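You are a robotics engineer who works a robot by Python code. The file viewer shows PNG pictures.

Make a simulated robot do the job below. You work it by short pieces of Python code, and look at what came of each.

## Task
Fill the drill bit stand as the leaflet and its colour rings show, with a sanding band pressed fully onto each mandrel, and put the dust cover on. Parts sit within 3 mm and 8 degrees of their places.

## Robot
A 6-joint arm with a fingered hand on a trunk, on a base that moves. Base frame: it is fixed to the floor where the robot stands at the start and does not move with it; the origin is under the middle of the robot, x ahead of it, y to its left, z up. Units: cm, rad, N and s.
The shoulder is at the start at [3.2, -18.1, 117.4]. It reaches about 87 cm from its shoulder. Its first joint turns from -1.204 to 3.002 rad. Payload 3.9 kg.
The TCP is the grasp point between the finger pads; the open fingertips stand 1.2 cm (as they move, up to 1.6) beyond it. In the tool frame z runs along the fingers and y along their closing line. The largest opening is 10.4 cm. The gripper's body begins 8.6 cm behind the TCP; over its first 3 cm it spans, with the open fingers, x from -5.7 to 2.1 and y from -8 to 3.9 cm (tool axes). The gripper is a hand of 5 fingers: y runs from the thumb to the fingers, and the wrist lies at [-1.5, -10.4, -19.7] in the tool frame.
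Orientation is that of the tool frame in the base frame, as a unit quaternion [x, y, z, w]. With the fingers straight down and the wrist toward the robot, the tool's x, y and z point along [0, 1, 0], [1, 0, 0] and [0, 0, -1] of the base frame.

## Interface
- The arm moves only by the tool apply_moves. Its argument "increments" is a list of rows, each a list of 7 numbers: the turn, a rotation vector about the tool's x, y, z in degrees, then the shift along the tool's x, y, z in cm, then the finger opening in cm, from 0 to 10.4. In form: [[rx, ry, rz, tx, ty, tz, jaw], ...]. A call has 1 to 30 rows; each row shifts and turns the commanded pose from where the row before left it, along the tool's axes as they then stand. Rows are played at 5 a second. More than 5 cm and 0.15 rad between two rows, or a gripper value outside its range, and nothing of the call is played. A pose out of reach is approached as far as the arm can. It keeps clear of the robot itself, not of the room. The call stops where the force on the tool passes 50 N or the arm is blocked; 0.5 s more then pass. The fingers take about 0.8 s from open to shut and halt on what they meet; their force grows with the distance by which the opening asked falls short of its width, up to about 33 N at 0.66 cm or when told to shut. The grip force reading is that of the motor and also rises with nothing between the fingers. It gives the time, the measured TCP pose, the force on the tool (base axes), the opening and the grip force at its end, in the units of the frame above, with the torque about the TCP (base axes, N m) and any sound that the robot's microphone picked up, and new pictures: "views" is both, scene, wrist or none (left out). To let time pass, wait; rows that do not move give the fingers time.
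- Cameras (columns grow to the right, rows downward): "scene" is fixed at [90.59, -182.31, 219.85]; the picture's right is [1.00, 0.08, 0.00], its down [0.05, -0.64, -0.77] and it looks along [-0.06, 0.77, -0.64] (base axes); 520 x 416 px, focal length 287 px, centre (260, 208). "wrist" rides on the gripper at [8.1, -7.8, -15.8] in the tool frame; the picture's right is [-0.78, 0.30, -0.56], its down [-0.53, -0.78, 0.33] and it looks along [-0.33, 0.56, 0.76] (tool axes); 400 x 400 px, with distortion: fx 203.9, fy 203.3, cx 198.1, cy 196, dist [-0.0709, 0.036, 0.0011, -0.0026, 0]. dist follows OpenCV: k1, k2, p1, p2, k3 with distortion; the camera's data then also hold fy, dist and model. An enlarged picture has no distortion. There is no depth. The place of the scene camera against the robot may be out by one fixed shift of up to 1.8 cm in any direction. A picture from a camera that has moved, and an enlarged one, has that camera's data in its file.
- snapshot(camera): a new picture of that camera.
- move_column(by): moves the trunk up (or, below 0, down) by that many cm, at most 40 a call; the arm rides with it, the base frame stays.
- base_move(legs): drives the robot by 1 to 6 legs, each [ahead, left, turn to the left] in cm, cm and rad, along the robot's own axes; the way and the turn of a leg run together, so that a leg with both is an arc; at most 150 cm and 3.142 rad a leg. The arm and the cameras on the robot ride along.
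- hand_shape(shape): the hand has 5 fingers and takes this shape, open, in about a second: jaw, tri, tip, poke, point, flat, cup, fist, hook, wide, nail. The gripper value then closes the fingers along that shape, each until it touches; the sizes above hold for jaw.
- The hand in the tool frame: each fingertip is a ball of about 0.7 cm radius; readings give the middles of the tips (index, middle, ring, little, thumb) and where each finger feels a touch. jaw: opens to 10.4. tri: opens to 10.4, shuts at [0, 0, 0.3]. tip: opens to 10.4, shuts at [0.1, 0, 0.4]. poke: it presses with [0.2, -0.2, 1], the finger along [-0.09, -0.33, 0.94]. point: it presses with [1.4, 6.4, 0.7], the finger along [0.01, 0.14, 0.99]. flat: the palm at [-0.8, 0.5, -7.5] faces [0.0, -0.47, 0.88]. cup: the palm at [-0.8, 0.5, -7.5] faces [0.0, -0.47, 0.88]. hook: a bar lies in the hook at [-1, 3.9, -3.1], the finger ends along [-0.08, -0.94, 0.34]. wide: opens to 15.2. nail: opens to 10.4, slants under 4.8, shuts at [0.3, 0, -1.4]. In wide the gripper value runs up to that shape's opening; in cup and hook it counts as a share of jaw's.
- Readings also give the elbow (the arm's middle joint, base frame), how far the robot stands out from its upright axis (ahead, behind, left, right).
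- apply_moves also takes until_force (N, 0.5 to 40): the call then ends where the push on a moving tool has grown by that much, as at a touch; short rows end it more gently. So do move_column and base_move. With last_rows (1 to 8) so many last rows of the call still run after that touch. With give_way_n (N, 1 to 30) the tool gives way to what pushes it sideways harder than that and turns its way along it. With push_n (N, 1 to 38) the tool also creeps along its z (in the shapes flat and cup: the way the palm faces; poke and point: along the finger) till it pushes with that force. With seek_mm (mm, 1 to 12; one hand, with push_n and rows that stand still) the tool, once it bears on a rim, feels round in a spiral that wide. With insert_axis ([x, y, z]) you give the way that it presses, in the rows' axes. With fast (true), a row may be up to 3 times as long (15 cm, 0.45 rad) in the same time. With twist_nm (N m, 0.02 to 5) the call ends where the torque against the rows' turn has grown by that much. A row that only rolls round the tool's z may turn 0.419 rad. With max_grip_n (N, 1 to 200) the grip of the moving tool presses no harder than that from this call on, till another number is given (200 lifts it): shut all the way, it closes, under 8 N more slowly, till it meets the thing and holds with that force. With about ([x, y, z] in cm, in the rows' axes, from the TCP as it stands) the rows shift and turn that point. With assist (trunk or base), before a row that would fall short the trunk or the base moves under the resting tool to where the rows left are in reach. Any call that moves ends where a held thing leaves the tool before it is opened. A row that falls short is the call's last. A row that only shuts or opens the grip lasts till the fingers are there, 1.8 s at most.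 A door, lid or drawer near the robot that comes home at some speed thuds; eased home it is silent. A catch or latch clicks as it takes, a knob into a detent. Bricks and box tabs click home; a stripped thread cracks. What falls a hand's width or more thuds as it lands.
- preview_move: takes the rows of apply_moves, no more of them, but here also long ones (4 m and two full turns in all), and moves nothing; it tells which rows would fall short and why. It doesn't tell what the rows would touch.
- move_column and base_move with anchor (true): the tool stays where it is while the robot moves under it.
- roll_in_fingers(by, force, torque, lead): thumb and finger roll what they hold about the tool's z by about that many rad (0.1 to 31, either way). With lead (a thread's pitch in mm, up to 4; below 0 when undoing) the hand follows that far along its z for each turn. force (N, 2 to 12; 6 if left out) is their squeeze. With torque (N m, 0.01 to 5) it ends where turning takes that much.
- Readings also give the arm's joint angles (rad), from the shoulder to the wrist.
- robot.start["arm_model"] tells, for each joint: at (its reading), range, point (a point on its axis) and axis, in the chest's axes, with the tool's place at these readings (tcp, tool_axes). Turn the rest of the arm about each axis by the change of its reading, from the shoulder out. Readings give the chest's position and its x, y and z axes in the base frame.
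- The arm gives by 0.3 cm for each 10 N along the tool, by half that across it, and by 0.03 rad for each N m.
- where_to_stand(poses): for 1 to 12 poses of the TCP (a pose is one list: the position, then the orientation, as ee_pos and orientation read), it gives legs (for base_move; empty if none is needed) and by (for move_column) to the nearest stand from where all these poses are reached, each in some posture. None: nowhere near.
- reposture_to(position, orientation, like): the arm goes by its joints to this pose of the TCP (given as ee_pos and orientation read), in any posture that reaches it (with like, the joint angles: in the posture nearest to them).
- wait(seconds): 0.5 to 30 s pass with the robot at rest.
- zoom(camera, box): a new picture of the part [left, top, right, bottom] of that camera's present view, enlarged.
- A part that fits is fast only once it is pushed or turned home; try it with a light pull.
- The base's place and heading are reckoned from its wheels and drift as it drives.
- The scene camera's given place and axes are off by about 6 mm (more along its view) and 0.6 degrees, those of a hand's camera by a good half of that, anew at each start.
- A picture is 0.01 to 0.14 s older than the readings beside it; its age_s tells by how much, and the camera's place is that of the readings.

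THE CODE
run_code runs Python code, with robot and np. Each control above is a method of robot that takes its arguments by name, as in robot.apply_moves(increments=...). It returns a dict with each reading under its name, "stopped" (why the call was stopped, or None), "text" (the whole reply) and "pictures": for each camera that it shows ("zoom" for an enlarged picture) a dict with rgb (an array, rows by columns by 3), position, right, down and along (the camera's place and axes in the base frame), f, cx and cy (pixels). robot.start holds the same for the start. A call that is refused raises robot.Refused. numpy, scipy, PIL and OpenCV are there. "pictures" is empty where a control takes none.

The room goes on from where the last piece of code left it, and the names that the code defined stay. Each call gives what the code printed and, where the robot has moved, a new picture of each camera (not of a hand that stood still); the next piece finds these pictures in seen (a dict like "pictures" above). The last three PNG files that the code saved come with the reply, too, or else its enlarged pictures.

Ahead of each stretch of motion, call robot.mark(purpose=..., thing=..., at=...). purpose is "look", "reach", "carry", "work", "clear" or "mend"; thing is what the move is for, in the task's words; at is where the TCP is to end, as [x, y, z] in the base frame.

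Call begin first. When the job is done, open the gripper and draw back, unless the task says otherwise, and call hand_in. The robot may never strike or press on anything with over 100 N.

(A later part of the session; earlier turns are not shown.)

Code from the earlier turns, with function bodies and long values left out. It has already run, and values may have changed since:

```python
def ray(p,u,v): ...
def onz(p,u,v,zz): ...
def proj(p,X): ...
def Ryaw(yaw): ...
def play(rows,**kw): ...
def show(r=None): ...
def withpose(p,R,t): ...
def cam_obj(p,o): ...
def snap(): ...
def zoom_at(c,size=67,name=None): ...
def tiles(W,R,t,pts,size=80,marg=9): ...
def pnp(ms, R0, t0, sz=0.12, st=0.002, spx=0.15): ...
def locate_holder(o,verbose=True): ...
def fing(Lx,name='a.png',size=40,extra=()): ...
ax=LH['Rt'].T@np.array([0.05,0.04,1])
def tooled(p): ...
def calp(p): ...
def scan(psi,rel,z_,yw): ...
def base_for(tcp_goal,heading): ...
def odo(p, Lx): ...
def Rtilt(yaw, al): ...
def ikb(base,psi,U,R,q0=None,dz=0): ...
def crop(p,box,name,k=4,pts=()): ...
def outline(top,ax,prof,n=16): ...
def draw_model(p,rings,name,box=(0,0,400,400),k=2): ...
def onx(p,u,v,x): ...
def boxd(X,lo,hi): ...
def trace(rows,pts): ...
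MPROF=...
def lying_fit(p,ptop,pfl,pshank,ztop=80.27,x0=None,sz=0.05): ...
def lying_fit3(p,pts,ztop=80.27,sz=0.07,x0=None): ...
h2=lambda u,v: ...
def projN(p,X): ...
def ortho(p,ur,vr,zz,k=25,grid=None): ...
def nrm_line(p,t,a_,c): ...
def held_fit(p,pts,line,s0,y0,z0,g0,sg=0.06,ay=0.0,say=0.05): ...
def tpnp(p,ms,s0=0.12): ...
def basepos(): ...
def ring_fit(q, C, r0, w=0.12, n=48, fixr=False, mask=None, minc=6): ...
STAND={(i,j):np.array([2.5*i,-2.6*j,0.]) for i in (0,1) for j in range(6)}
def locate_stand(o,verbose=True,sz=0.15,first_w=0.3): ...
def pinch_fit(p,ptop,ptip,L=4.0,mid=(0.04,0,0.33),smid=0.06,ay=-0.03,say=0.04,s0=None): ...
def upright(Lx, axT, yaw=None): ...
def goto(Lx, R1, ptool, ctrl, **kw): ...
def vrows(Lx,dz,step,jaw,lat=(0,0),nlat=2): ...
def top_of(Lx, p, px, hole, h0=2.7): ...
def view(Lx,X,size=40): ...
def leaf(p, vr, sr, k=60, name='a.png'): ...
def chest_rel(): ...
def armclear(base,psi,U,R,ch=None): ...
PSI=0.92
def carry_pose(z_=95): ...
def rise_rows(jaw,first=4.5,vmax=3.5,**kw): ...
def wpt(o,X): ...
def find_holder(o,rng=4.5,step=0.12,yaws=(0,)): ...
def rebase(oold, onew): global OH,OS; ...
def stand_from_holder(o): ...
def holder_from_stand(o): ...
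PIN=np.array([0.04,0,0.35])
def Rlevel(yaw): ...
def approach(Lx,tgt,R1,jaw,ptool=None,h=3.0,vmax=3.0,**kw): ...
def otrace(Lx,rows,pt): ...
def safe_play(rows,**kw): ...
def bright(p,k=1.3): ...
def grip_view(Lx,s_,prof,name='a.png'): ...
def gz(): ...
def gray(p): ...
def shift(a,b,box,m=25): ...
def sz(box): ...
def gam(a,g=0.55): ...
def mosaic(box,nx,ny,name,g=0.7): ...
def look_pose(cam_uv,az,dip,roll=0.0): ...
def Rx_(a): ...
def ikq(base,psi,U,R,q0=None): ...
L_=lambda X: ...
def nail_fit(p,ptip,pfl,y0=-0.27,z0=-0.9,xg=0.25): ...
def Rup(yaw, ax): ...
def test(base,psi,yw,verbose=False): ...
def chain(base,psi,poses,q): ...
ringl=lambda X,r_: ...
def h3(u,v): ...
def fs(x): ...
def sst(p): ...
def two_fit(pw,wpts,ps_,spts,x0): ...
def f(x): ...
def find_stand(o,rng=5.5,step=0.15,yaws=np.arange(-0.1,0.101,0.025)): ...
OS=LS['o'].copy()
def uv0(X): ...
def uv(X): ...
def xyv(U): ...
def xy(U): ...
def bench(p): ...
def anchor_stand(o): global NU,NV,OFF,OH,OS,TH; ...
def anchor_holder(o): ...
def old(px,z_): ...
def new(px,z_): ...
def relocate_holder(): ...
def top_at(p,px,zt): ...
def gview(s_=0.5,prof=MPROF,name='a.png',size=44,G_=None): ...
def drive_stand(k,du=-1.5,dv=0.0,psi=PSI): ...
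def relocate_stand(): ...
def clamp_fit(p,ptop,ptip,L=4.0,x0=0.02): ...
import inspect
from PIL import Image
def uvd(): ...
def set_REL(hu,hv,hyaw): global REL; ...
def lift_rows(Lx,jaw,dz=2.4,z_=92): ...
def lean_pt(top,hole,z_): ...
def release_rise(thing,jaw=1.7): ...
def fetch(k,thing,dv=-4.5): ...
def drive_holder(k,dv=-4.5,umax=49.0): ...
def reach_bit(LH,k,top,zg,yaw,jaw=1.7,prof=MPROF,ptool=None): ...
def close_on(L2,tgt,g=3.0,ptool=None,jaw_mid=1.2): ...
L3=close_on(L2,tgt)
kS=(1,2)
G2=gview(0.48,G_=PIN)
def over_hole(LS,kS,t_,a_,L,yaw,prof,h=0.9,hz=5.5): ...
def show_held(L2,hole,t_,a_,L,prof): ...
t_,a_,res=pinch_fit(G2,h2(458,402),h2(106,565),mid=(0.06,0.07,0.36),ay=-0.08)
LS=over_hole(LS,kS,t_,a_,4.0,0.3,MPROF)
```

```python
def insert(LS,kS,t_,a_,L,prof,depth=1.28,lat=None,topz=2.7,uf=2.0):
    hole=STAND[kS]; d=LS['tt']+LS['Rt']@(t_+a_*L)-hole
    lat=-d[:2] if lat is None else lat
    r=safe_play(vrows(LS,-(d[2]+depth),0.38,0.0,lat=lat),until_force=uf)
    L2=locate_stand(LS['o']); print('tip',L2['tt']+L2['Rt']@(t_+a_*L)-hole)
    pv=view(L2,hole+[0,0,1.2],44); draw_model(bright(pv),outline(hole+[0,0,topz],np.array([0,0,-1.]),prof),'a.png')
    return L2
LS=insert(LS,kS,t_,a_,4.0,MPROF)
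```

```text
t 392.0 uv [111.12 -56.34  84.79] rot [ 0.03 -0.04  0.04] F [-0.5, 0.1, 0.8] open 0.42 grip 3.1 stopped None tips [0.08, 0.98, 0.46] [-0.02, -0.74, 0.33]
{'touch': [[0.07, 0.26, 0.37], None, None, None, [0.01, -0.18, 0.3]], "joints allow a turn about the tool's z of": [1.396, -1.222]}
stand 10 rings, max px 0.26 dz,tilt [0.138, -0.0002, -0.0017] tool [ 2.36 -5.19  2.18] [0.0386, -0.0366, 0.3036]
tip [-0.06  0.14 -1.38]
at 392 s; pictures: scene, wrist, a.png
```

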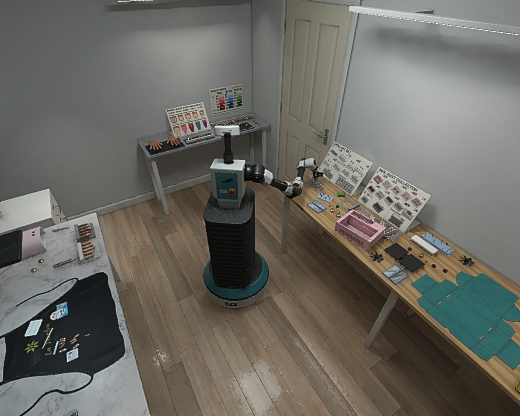

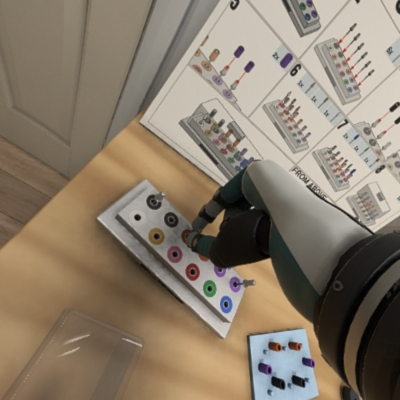

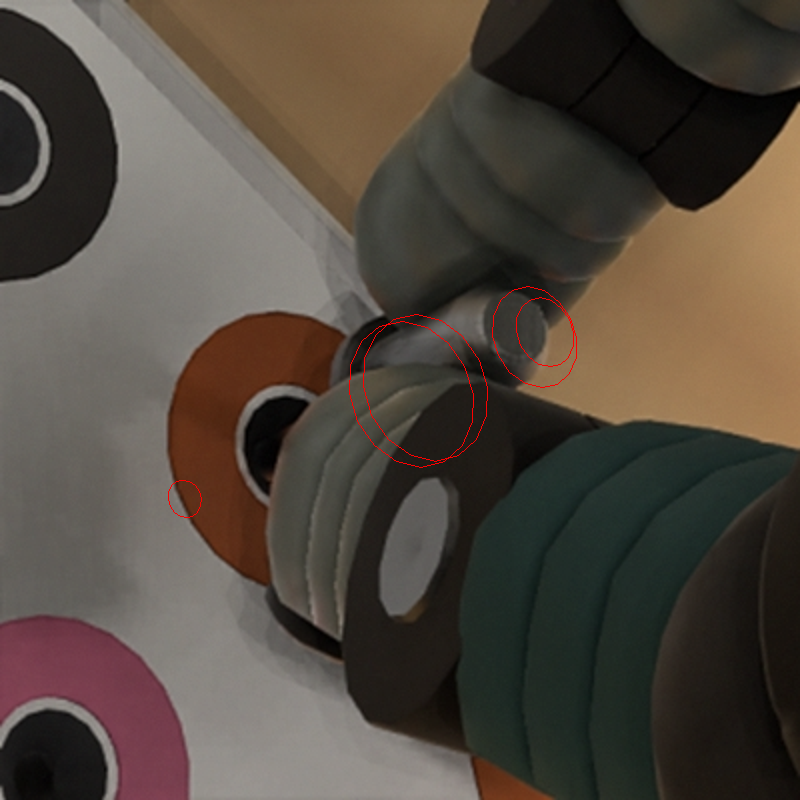

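```python
def stand_pic(name='c.png'):
    s=sz([314,178,326,188]); Image.fromarray(s['rgb']).resize((1040,832),Image.BICUBIC).save(name)
r=release_rise('fifth mandrel')
k=(1,5)
LH,pv=fetch(k,'sixth mandrel',dv=-5.5)
stand_pic()
```

```text
t 394.5 uv [107.76 -56.77  95.12] rot [0.   0.01 0.35] F [0.4, 0.4, -0.5] open 1.63 grip 0.1 stopped None tips [-0.01, 1.58, 0.34] [-0.02, -1.56, 0.36]
{"joints allow a turn about the tool's z of": [1.92, -1.396]}
t 402.7 uv [ 126.54 -165.49   95.11] rot [-0.    0.01  0.35] F [0.2, -0.1, 0.6] open 1.63 grip 0.1 stopped None tips [-0.01, 1.58, 0.34] [-0.02, -1.56, 0.36]
base (array([  49.43, -165.88]), np.float64(0.898))
holder 12 holes, max px 0.1 dz,tilt [-0.0269, -0.0014, 0.0008] tool [ -3.43 -18.76  13.45] [0.0022, 0.0057, 0.3738]
score 7.16 holder moved in odometry by [-1.41 -2.51] -0.01
base (array([  51.03, -164.16]), np.float64(0.908))
at 403 s; pictures: scene, wrist, a.png, c.png
```

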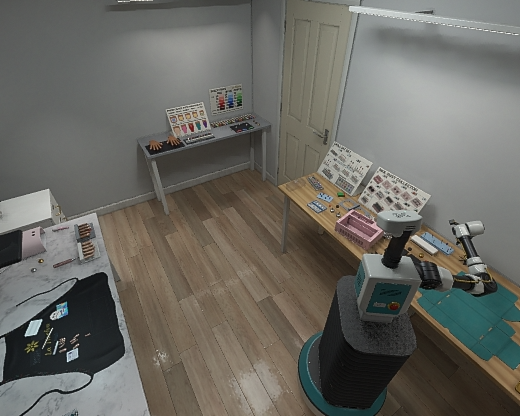

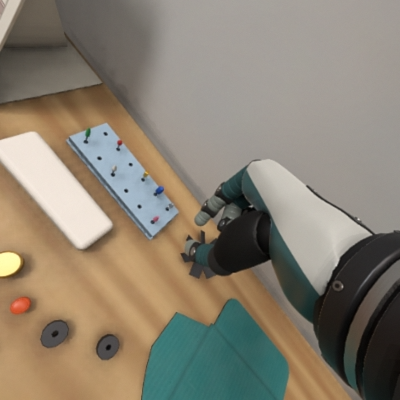

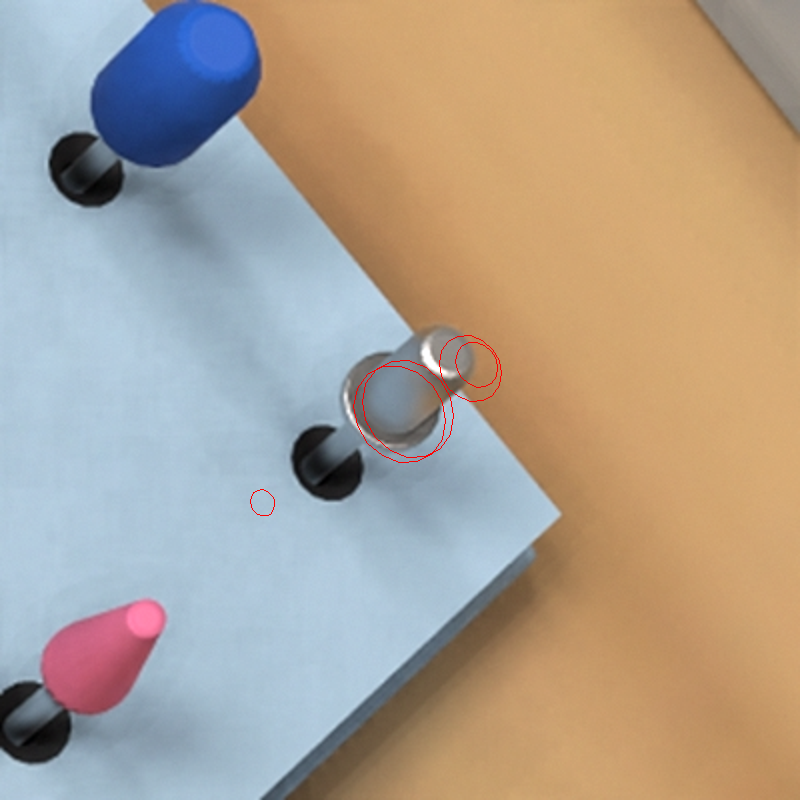

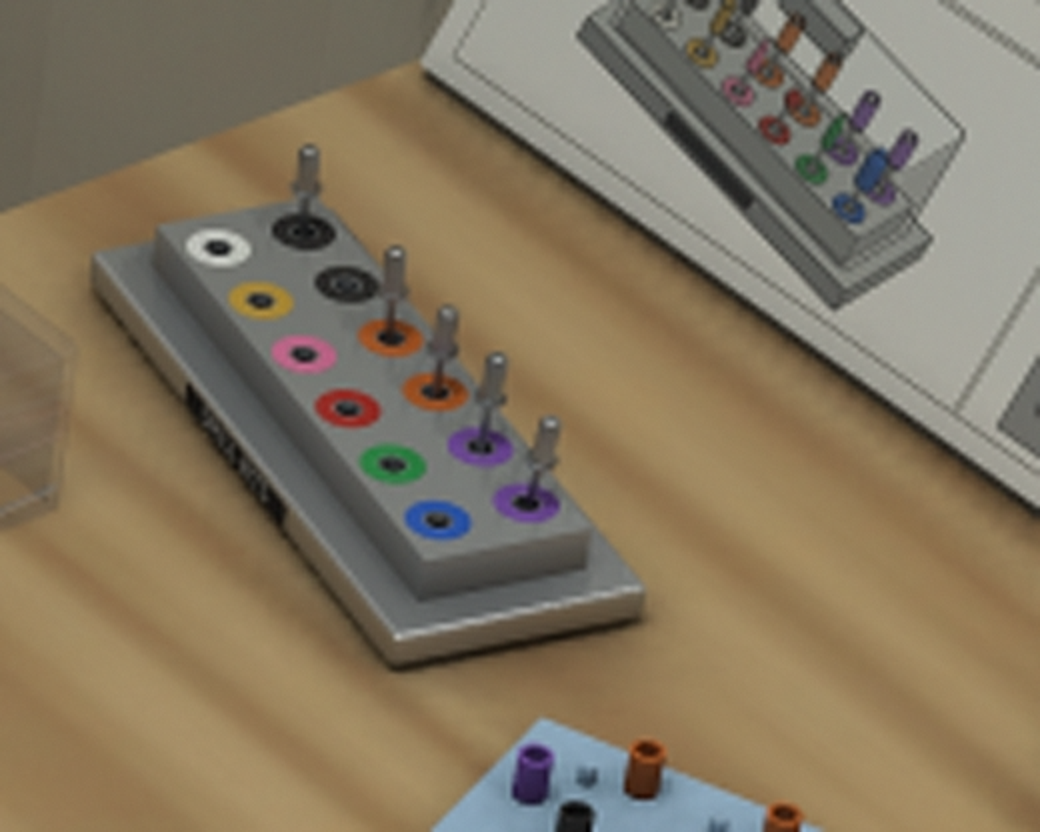

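```python
top=top_at(pv,(449,350),2.73)
L2,pv,tgt=reach_bit(LH,k,top,2.27,0.42)
```

```text
lean [-0.12  0.23  2.73]
t 404.6 uv [ 135.25 -160.16   84.3 ] rot [-0.    0.    0.41] F [-0.5, 0.0, -1.1] open 1.63 grip 0.2 stopped None tips [-0.01, 1.58, 0.34] [-0.02, -1.56, 0.36]
{"joints allow a turn about the tool's z of": [1.222, -0.524]}
holder 12 holes, max px 0.45 dz,tilt [-0.1045, -0.0002, -0.0001] tool [  3.6  -15.79   2.56] [-0.0006, 0.0024, 0.4213]
grip point off (tool axes) [-0.   -0.09 -0.06]
[-0.01, 1.58, 0.34] [-0.02, -1.56, 0.36]
at 405 s; pictures: scene, wrist, a.png
```

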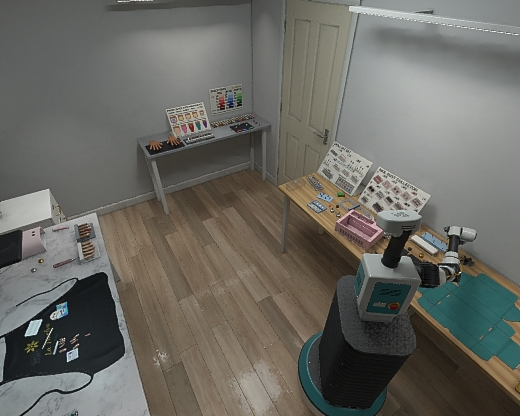

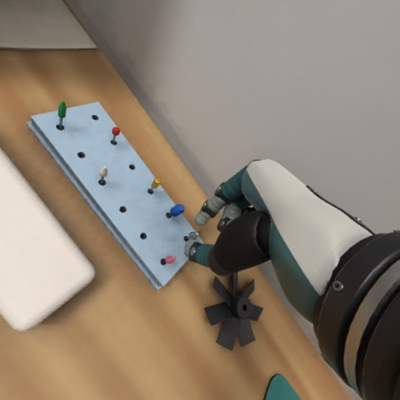

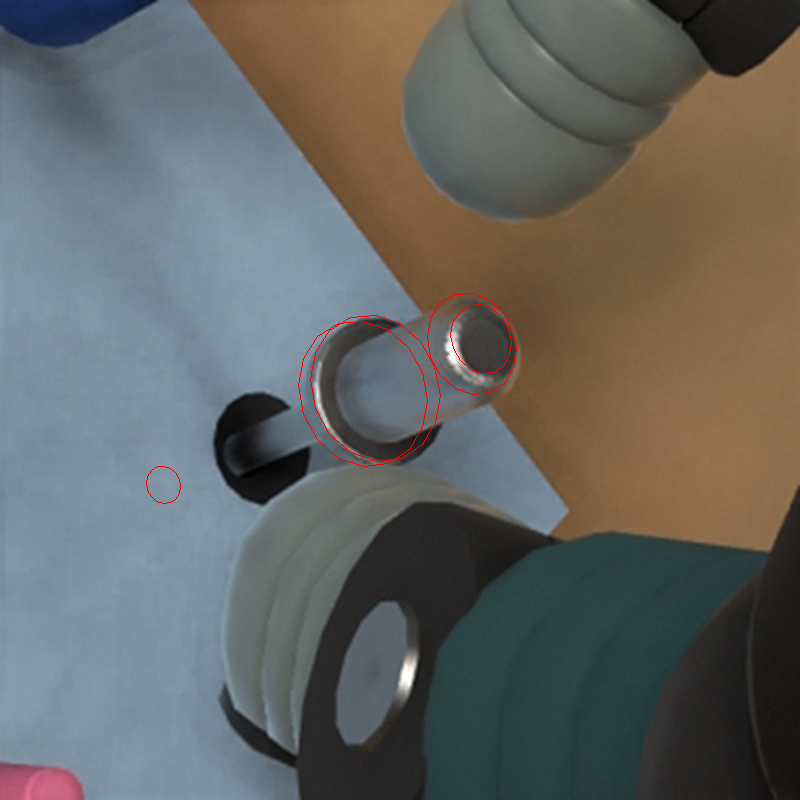

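```python
r=play([[0,0,0,0,0,0,0.0]],max_grip_n=3.0); show(r)
tc=r.get('touch'); L3=locate_holder(L2['o']); G0=gview(0.48,G_=PIN,name='b.png')
ok=tc and tc[0] and tc[4] and abs(0.5*(tc[0][0]+tc[4][0])-0.05)<0.1
kS=(1,1)
if ok:
    robot.mark(purpose='carry',thing='sixth mandrel',at=[float(x) for x in wpt(OS,STAND[kS]+[0,0,2.6])])
    r=safe_play(lift_rows(L3,0.0,dz=1.8))
    G1=gview(0.48,G_=PIN)
```

```text
t 405.8 uv [ 135.3  -160.18   84.18] rot [-0.    0.    0.41] F [0.2, 0.6, 0.9] open 0.0 grip 3.5 stopped None tips [0.24, 0.54, 0.41] [-0.02, -1.24, 0.32]
{'mean force': [0.05, 0.07, 0.34], 'touch': [[0.05, 0.06, 0.38], None, None, None, [0.07, -0.62, 0.3]], "joints allow a turn about the tool's z of": [1.222, -0.524]}
holder 12 holes, max px 0.21 dz,tilt [-0.0262, -0.0001, -0.0008] tool [  3.67 -15.84   2.62] [-0.0006, 0.0003, 0.4215]
t 407.9 uv [ 127.89 -162.91   92.24] rot [-0.   -0.    0.37] F [0.3, -0.9, -0.1] open 0.0 grip 2.9 stopped None tips [0.12, 0.46, 0.43] [-0.02, -1.24, 0.32]
{'touch': [[0.15, -0.01, 0.32], None, None, None, [-0.01, -0.61, 0.35]], "joints allow a turn about the tool's z of": [1.92, -1.396]}
at 408 s; pictures: scene, wrist, b.png, a.png
```

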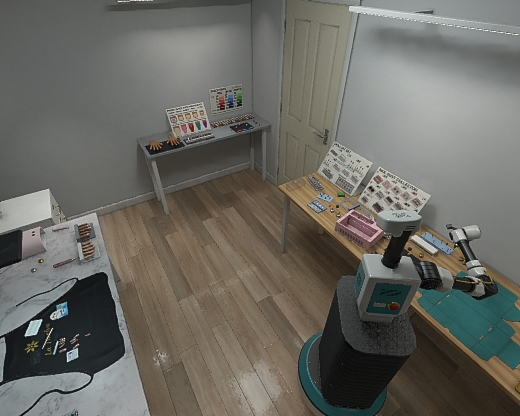

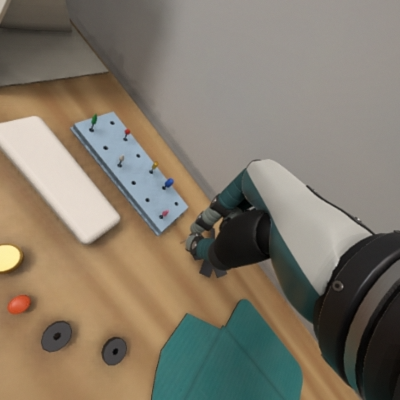

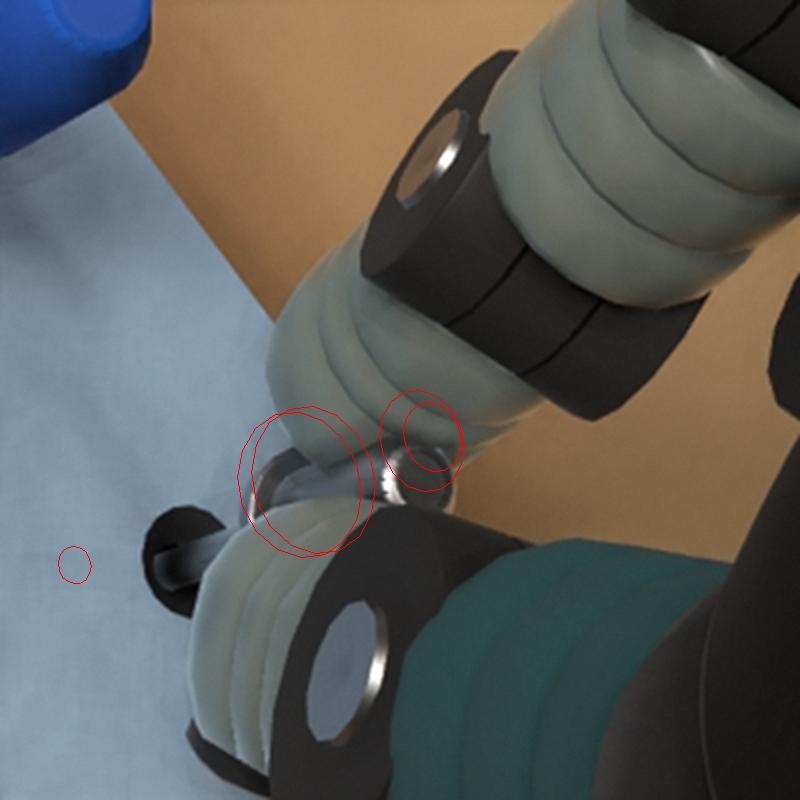

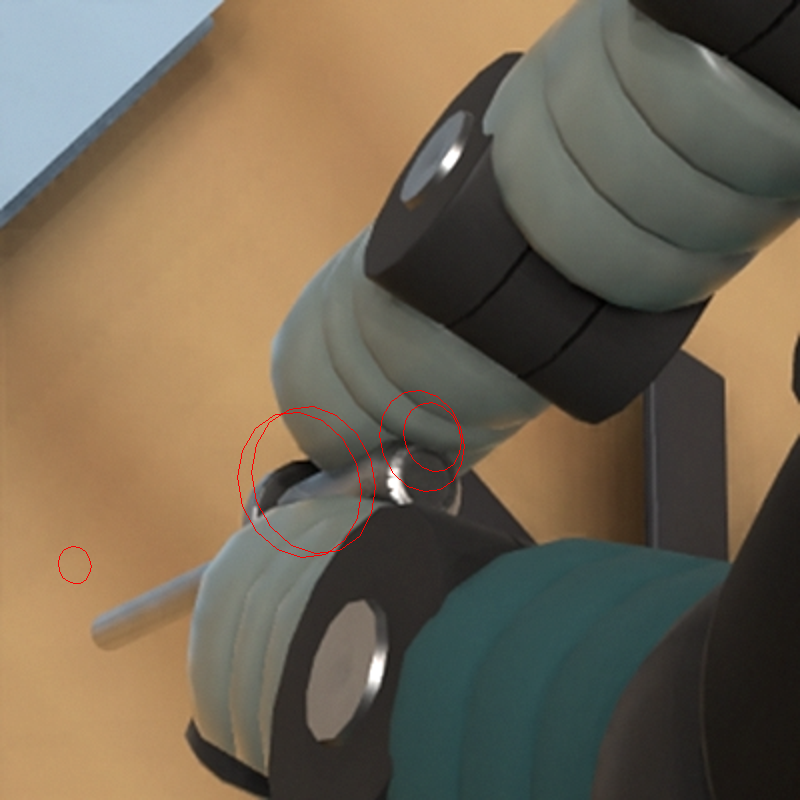

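```python
r=drive_stand(kS,du=-1.0,dv=0.5,psi=PSI-0.01)
LS=relocate_stand()
G2=gview(0.48,G_=PIN)
```

```text
t 413.4 uv [112.79 -52.97  92.11] rot [-0.01  0.    0.36] F [0.4, 1.2, -0.1] open 0.0 grip 3.2 stopped None tips [0.12, 0.46, 0.43] [-0.02, -1.24, 0.32]
{'touch': [[0.08, 0.03, 0.46], None, None, None, [-0.04, -0.61, 0.43]]}
base (array([ 36.54, -53.61]), np.float64(0.903))
stand 12 rings, max px 0.99 dz,tilt [0.0867, 0.0002, -0.001] tool [ 0.73 -2.22  9.47] [-0.0006, -0.001, 0.643]
score 0.64 stand moved in odometry by [ 2.58 -0.08] -0.019
base (array([ 34.03, -55.  ]), np.float64(0.922))
at 413 s; pictures: scene, wrist, a.png
```

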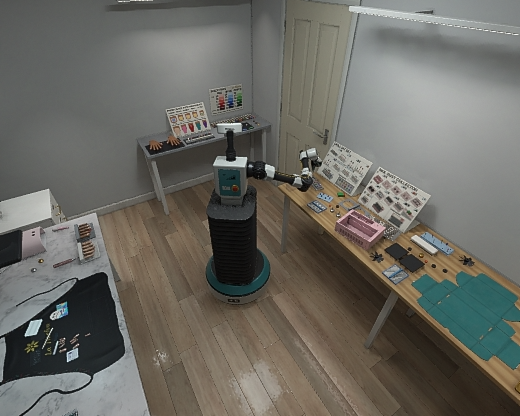

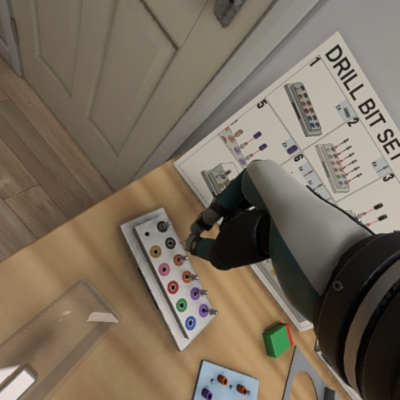

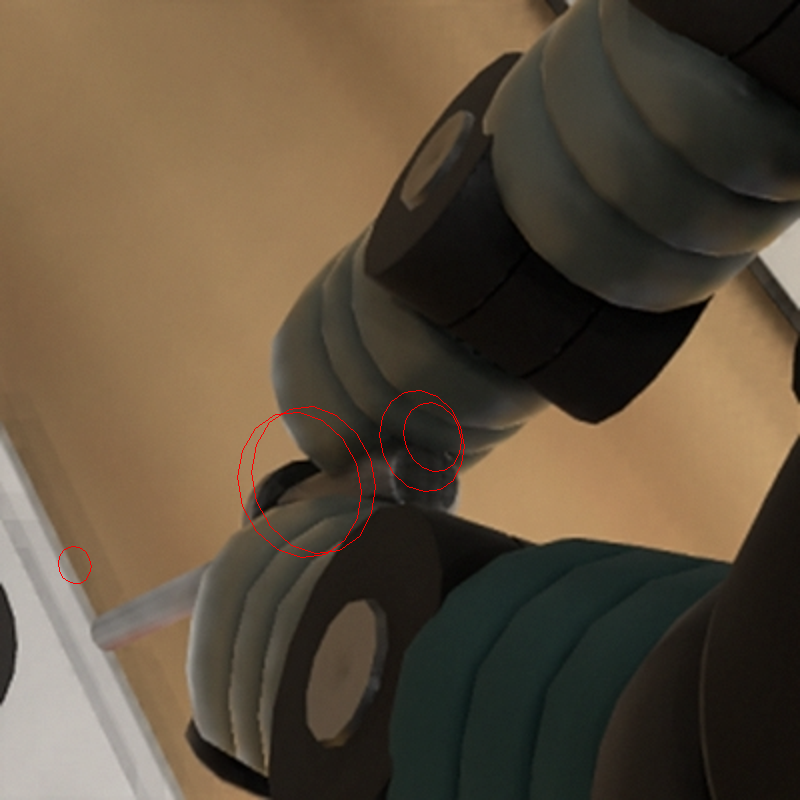

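```python
t_,a_,res=pinch_fit(G2,h2(428,478),h2(107,633),mid=(0.06,-0.3,0.37),ay=-0.07)
print(t_,a_,np.round(res,1))
LS=over_hole(LS,kS,t_,a_,4.0,0.25,MPROF)
```

```text
[ 0.06 -0.29 -0.26] [-0.08 -0.02  1.  ] [ 0.  -0.1 -0.1  0.1 -0.3 -0.   1.3  0. ]
[[-1.45, -0.1, 5.62], [-0.82, -0.16, 5.18], [-0.34, -0.15, 4.3], [-0.12, -0.08, 3.24], [-0.04, 0.0, 2.22], [-0.0, -0.0, 1.4], [-0.0, 0.0, 0.9]]
t 416.0 uv [112.09 -53.96  87.39] rot [ 0.08 -0.02 -0.01] F [-0.5, -0.6, 0.3] open 0.0 grip 3.5 stopped None tips [0.12, 0.46, 0.43] [-0.02, -1.24, 0.32]
{'touch': [[0.06, 0.06, 0.45], None, None, None, [-0.01, -0.57, 0.45]], "joints allow a turn about the tool's z of": [1.571, -1.571]}
stand 12 rings, max px 0.8 dz,tilt [0.0314, 0.0006, -0.0035] tool [ 2.77 -2.7   4.77] [0.0795, -0.0103, 0.2516]
tip [-0.01 -0.14  1.03] axis [ 0. -0. -1.]
at 416 s; pictures: scene, wrist, a.png, c.png
```

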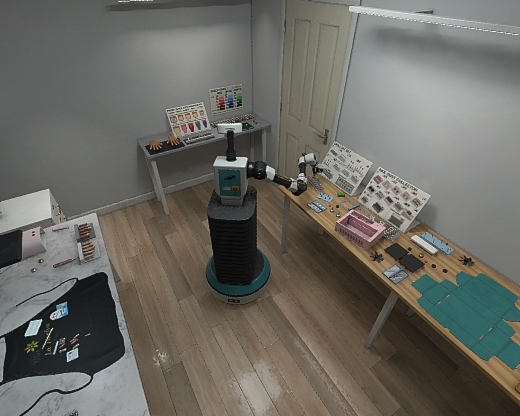

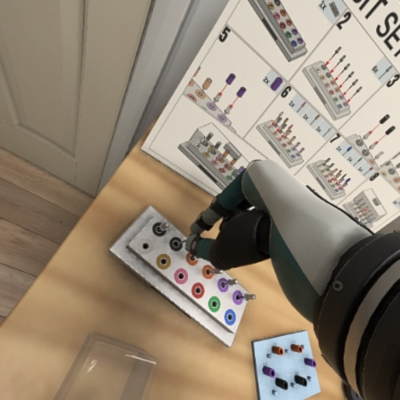

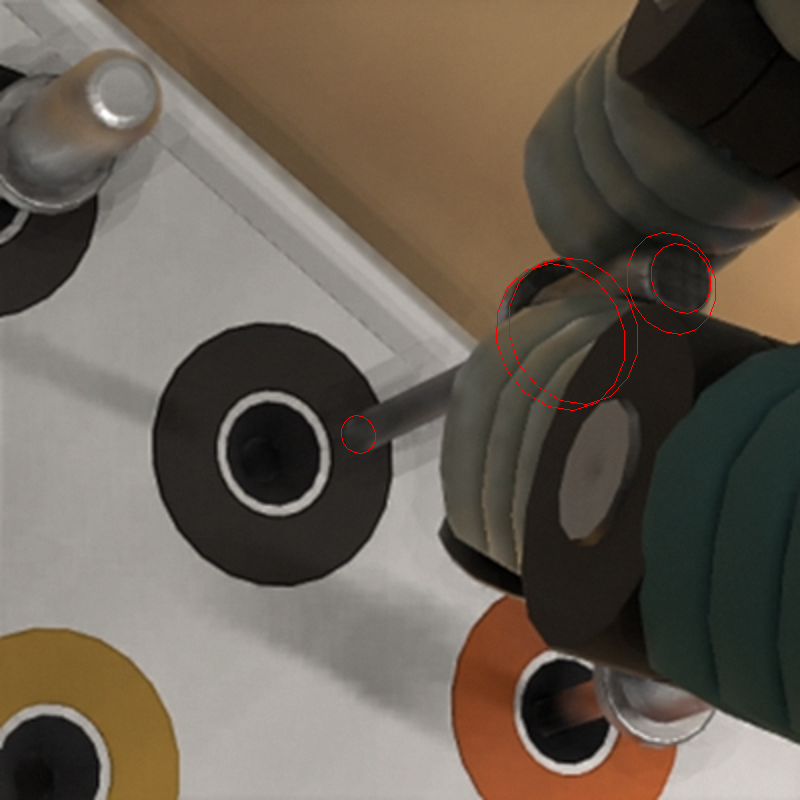

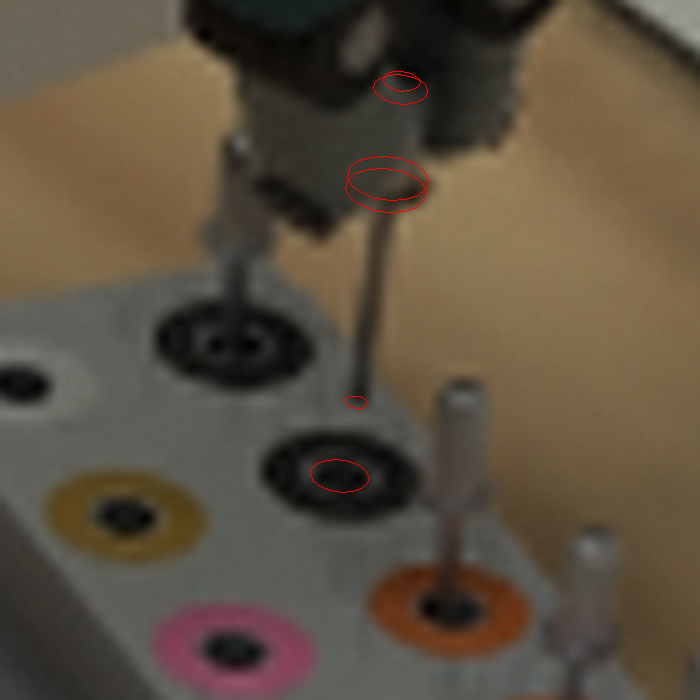

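```python
LS=insert(LS,kS,t_,a_,4.0,MPROF,depth=1.22,lat=(-0.02,0.1))
```

```text
t 417.5 uv [112.21 -53.78  85.2 ] rot [ 0.07 -0.01 -0.01] F [0.9, -0.4, 0.2] open 0.0 grip 2.8 stopped None tips [0.12, 0.46, 0.43] [-0.02, -1.24, 0.32]
{'touch': [[0.1, -0.02, 0.44], None, None, None, [-0.01, -0.56, 0.47]], "joints allow a turn about the tool's z of": [1.396, -1.571]}
stand 11 rings, max px 0.8 dz,tilt [0.0608, 0.0, -0.0023] tool [ 2.79 -2.56  2.52] [0.0789, -0.0086, 0.2502]
tip [ 0.   -0.   -1.22]
at 418 s; pictures: scene, wrist, a.png
```

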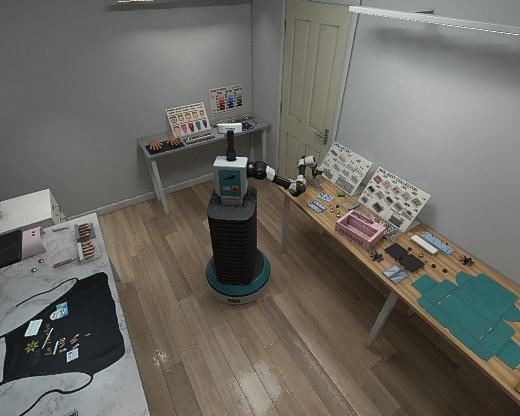

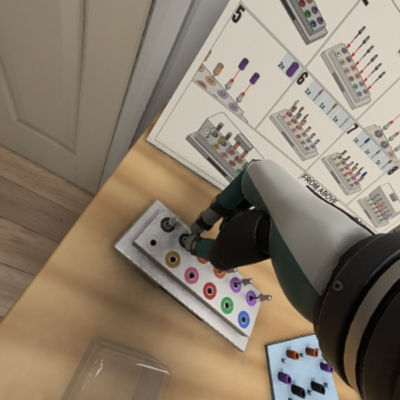

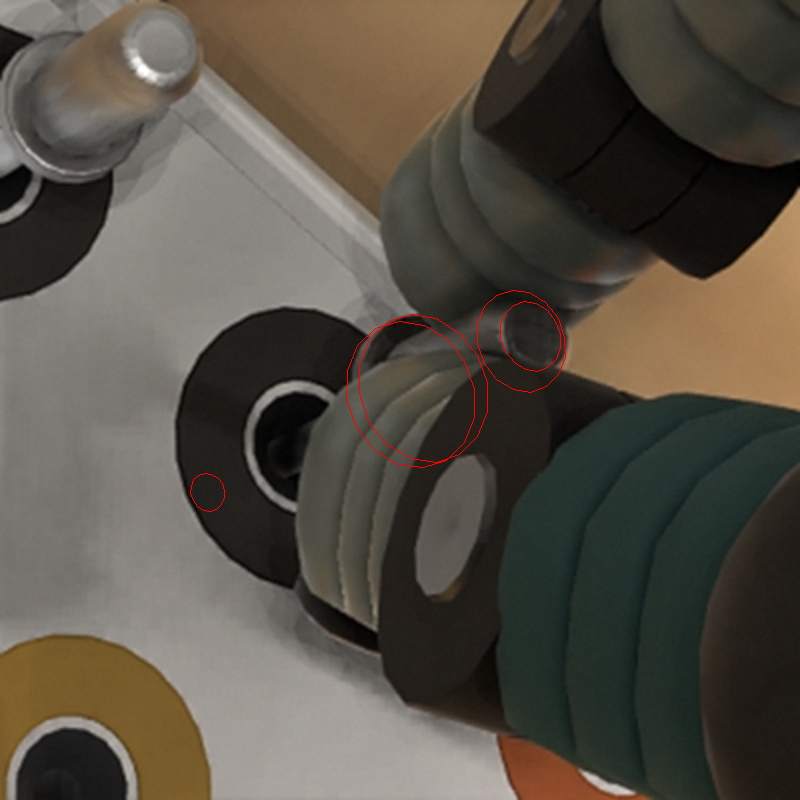

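```python
CARD0=withpose(zoom_at((300,367),66),LS['R'],LS['t']); Image.fromarray(bright(CARD0)['rgb']).resize((800,800),Image.BICUBIC).save('a.png')
SC0=sst(sz([318,186,330,196])); Image.fromarray(SC0['rgb']).resize((1040,832),Image.BICUBIC).save('c.png')
p=zoom_at((290,70),140); Image.fromarray(bright(p,1.1)['rgb']).resize((900,900),Image.BICUBIC).save('b.png')
```

```text
at 418 s; pictures: a.png, c.png, b.png
```

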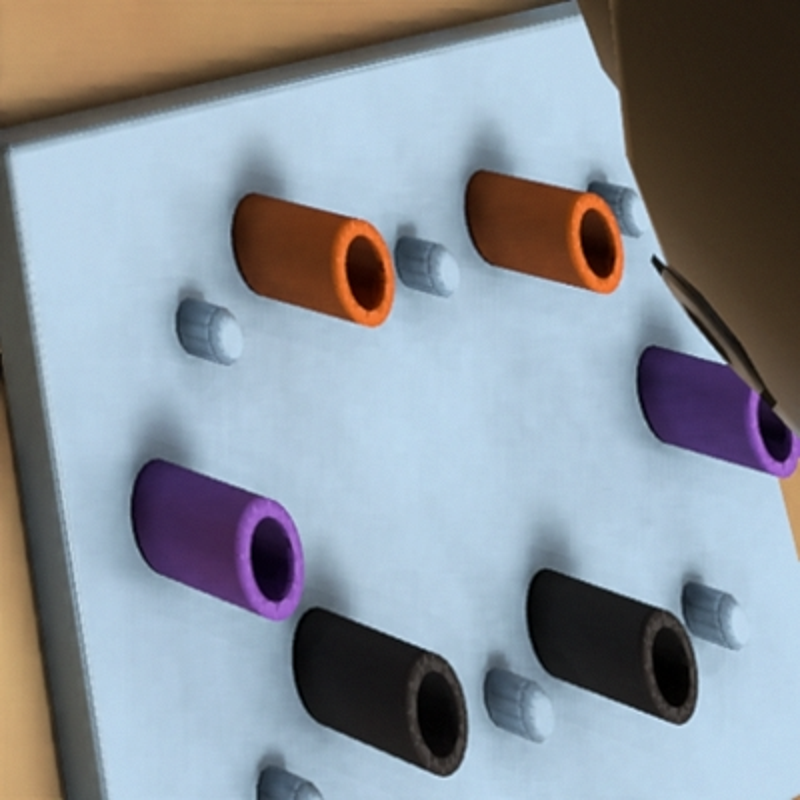

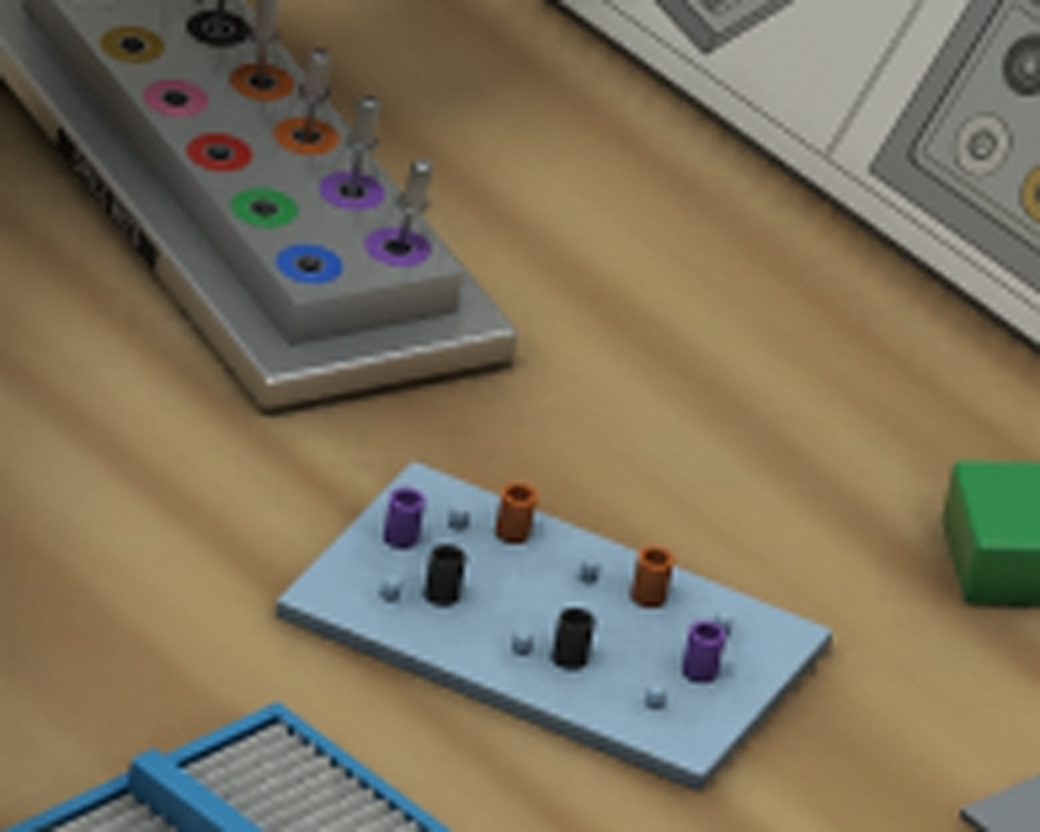

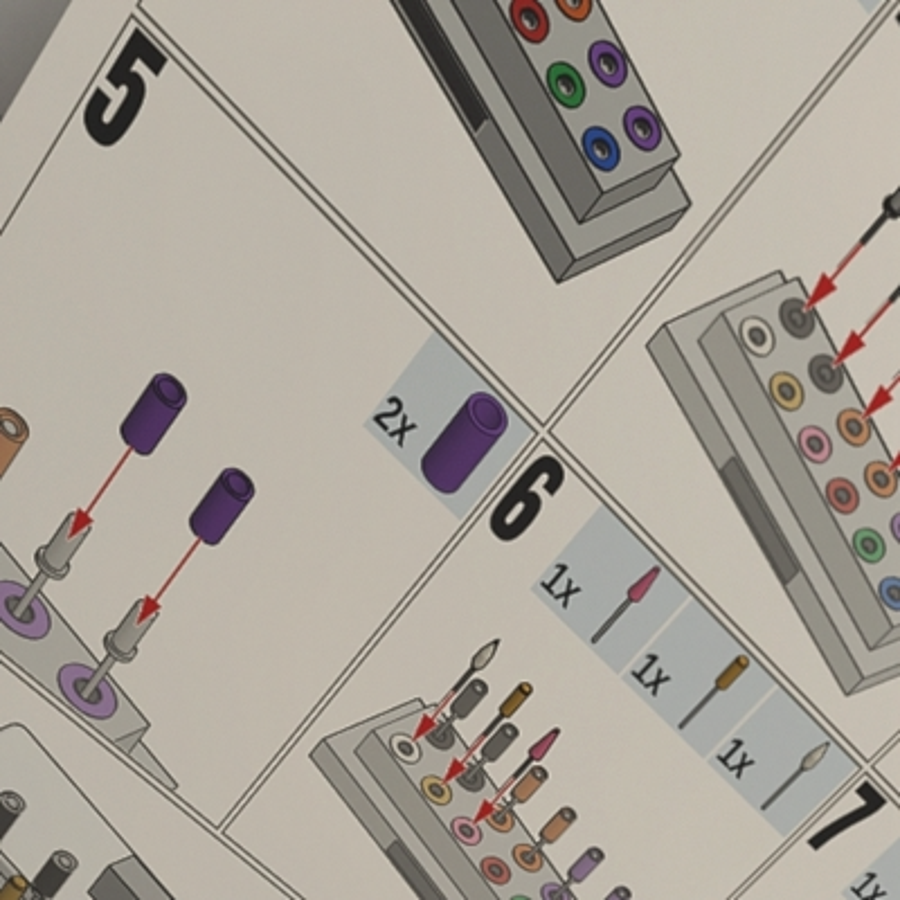

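```python
wp={'o1':(364,272),'o2':(597,243),'p1':(271,560),'k1':(437,714),'k2':(671,667),'p2':(776,428)}
sp={'p1':(407,496),'o1':(519,491),'o2':(655,555),'k1':(447,553),'k2':(577,616),'p2':(707,629)}
def tri2(p,a,q,b):
    o1,d1=ray(p,*a); o2,d2=ray(q,*b); d1=d1/np.linalg.norm(d1); d2=d2/np.linalg.norm(d2)
    s_=np.linalg.lstsq(np.c_[d1,-d2],o2-o1,rcond=None)[0]; A,B=o1+d1*s_[0],o2+d2*s_[1]; return 0.5*(A+B),np.linalg.norm(A-B)
BAND={}
for n in wp:
    X,e=tri2(CARD0,h2(*wp[n]),SC0,h2(*sp[n])); BAND[n]=X; print(n,X,round(e,2),uv(wpt(OS,X)))
```

```text
o1 [  1.07 -22.62  -0.63] 0.01 [105.26 -72.74  82.12]
o2 [  3.06 -25.99  -0.63] 0.03 [106.3  -76.51  82.12]
p1 [ -1.67 -21.97  -0.64] 0.02 [102.78 -71.39  82.11]
k1 [ -1.78 -24.37  -0.63] 0.01 [102.04 -73.69  82.12]
k2 [  0.05 -27.64  -0.63] 0.01 [102.97 -77.32  82.12]
p2 [  2.83 -29.07  -0.61] 0.02 [105.28 -79.42  82.14]
at 418 s; pictures: none, as the robot has not moved
```

```python
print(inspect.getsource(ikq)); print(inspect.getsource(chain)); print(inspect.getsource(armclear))
PEG=[onz(SC0,*h2(*px),-1.6) for px in [(458,519),(391,591),(590,572),(522,643),(655,698),(724,627)]]
print(np.round(PEG,2))
print([np.round(onz(SC0,*h2(*px),-1.9),2) for px in [(413,462),(278,598),(700,775),(831,635)]])
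import matplotlib; matplotlib.use('Agg'); import matplotlib.pyplot as plt
fig,ax=plt.subplots(figsize=(8,8))
for n,X in BAND.items(): ax.add_patch(plt.Circle((-X[1],X[0]),0.44,color={'k':'k','o':'orange','p':'purple'}[n[0]])); ax.text(-X[1]+0.5,X[0],n)
for X in PEG: ax.add_patch(plt.Circle((-X[1],X[0]),0.25,color='c'))
ax.set_xlim(18,33); ax.set_ylim(-7,8); ax.set_aspect('equal'); ax.grid(); fig.savefig('a.png',dpi=80); plt.close(fig)
```

```text
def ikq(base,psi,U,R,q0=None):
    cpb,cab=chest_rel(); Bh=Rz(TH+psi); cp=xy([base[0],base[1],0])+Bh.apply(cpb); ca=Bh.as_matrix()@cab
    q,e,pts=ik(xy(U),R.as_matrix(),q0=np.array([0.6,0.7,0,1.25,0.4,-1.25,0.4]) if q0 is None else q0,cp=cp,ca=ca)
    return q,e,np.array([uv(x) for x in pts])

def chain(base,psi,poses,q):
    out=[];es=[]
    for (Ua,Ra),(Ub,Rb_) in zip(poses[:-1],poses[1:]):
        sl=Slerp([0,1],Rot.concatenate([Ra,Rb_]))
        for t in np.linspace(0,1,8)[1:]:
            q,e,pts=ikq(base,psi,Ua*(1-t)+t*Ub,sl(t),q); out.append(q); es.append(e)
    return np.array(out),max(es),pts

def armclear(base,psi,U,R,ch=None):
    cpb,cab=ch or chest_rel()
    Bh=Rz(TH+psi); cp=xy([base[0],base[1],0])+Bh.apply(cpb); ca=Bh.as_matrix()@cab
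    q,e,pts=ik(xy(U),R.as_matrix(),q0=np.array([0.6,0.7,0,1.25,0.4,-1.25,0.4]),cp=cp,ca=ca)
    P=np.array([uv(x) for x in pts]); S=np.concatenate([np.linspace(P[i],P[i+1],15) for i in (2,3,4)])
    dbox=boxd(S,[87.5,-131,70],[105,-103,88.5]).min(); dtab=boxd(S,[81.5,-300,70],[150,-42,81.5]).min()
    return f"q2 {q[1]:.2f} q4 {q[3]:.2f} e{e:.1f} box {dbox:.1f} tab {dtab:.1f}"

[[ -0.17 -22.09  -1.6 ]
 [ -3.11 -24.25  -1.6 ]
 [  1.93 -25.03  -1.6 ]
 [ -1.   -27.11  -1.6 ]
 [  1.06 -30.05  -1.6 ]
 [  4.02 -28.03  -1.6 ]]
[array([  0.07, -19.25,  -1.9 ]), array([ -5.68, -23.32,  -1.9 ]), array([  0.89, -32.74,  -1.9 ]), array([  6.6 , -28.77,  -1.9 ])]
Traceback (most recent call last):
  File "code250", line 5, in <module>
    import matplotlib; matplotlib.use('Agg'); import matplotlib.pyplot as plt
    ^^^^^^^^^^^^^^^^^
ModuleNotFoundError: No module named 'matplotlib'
at 418 s; pictures: none, as the robot has not moved
```

```python
def segd(P,a,b):
    t=np.clip((P-a)@(b-a)/((b-a)@(b-a)),0,1); return np.linalg.norm(P-a-t*(b-a))
def band_clear(n,yaw,left,half=1.85):
    c=BAND[n][:2]; d=np.array([np.cos(yaw),np.sin(yaw)])
    cp=min(segd(X[:2],c-d*(half+0.3),c+d*(half+0.3)) for X in PEG)-0.8
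    cb=min([segd(BAND[m][:2],c-d*(half+0.8),c+d*(half+0.8)) for m in left if m!=n]+[9])-1.15
    return min(cp,cb)
left=list(BAND); yaws=np.arange(-1.0,1.3,0.1); print('   ',' '.join(f'{y:5.1f}' for y in yaws))
for n in ['k1','k2','o1','o2','p1','p2']:
    print(n,' ',' '.join(f'{band_clear(n,y,left):5.2f}' for y in yaws)); left.remove(n)
for base,psi in (((34,-55),0.922),((28,-62),0.92),((26,-68),0.92),((28,-62),0.7)):
    print(base,psi)
    for U,yw in ((uv(wpt(OS,BAND['k1'])),-0.6),(uv(wpt(OS,BAND['k1'])),0.6),(uv(wpt(OS,BAND['p2'])),-0.6),(uv(wpt(OS,BAND['p2'])),0.6),(uv(wpt(OS,STAND[(1,0)]+[0,0,2.7])),0.1),(uv(wpt(OS,STAND[(1,5)]+[0,0,2.7])),0.1)):
        print('  ',U,yw,armclear(base,psi,U,Ryaw(yw-0.262)))
```

```text
-1.0  -0.9  -0.8  -0.7  -0.6  -0.5  -0.4  -0.3  -0.2  -0.1  -0.0   0.1   0.2   0.3   0.4   0.5   0.6   0.7   0.8   0.9   1.0   1.1   1.2
k1   -0.04  0.05  0.06 -0.04 -0.16 -0.28 -0.40 -0.53 -0.66 -0.79 -0.67 -0.54 -0.41 -0.29 -0.32 -0.43 -0.43 -0.32 -0.13 -0.14 -0.14 -0.16 -0.38
k2   -0.20 -0.30 -0.41 -0.52 -0.64 -0.76 -0.72 -0.61 -0.49 -0.38 -0.27 -0.17 -0.07 -0.17 -0.32 -0.37 -0.32 -0.17  0.04  0.27  0.27  0.34  0.38
o1   -0.13 -0.16 -0.28 -0.41 -0.54 -0.67 -0.79 -0.90 -0.95 -0.74 -0.49 -0.22 -0.02  0.08  0.18  0.27  0.35  0.42  0.47  0.51  0.54  0.56  0.56
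o2   -0.50 -0.51 -0.66 -0.79 -0.64 -0.50 -0.36 -0.22 -0.08  0.04  0.16  0.27  0.36  0.45  0.52  0.58  0.63  0.66  0.68  0.58  0.32  0.06 -0.20
p1    0.39  0.30  0.19  0.07 -0.05 -0.19 -0.33 -0.47 -0.62 -0.77 -0.68 -0.53 -0.39 -0.25 -0.11  0.02  0.14  0.12 -0.06 -0.20 -0.25 -0.21 -0.09
p2    0.76  0.78  0.78  0.76  0.73  0.68  0.62  0.55  0.46  0.35  0.18 -0.00 -0.19 -0.39 -0.59 -0.79 -0.61 -0.77 -0.68 -0.52 -0.37 -0.22 -0.07
(34, -55) 0.922
   [102.04 -73.69  82.12] -0.6 q2 1.43 q4 1.68 e4.3 box 31.5 tab 18.2
   [102.04 -73.69  82.12] 0.6 q2 1.76 q4 1.08 e10.0 box 24.1 tab 15.1
   [105.28 -79.42  82.14] -0.6 q2 1.46 q4 1.44 e4.9 box 30.3 tab 18.1
   [105.28 -79.42  82.14] 0.6 q2 1.68 q4 0.87 e7.3 box 19.6 tab 17.5
   [112.49 -51.26  85.45] 0.1 q2 0.71 q4 1.32 e0.0 box 40.1 tab 15.2
   [109.13 -63.81  85.45] 0.1 q2 1.44 q4 1.63 e1.6 box 32.8 tab 23.3
(28, -62) 0.92
   [102.04 -73.69  82.12] -0.6 q2 1.00 q4 1.49 e0.0 box 27.9 tab 17.3
   [102.04 -73.69  82.12] 0.6 q2 1.50 q4 1.45 e4.1 box 26.8 tab 18.9
   [105.28 -79.42  82.14] -0.6 q2 1.12 q4 1.34 e0.0 box 25.6 tab 19.3
   [105.28 -79.42  82.14] 0.6 q2 1.58 q4 1.22 e3.2 box 22.7 tab 19.4
   [112.49 -51.26  85.45] 0.1 q2 0.51 q4 0.60 e0.0 box 48.0 tab 19.8
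   [109.13 -63.81  85.45] 0.1 q2 0.84 q4 1.25 e0.0 box 33.0 tab 16.9
(26, -68) 0.92
   [102.04 -73.69  82.12] -0.6 q2 0.75 q4 1.26 e0.0 box 30.1 tab 14.8
   [102.04 -73.69  82.12] 0.6 q2 1.48 q4 1.56 e0.1 box 24.7 tab 20.3
   [105.28 -79.42  82.14] -0.6 q2 0.86 q4 1.13 e0.0 box 26.7 tab 15.8
   [105.28 -79.42  82.14] 0.6 q2 1.51 q4 1.37 e0.2 box 22.6 tab 20.3
   [112.49 -51.26  85.45] 0.1 q2 0.42 q4 0.13 e2.1 box 49.6 tab 23.7
   [109.13 -63.81  85.45] 0.1 q2 0.65 q4 0.98 e0.0 box 35.7 tab 17.3
(28, -62) 0.7
   [102.04 -73.69  82.12] -0.6 q2 0.53 q4 1.22 e0.0 box 33.8 tab 13.9
   [102.04 -73.69  82.12] 0.6 q2 0.92 q4 1.51 e0.0 box 23.6 tab 17.7
   [105.28 -79.42  82.14] -0.6 q2 0.64 q4 1.06 e0.0 box 29.9 tab 14.6
   [105.28 -79.42  82.14] 0.6 q2 0.99 q4 1.30 e0.0 box 20.7 tab 18.7
   [112.49 -51.26  85.45] 0.1 q2 0.24 q4 0.12 e1.5 box 50.9 tab 23.7
   [109.13 -63.81  85.45] 0.1 q2 0.46 q4 0.98 e0.0 box 38.5 tab 17.0
at 418 s; pictures: none, as the robot has not moved
```

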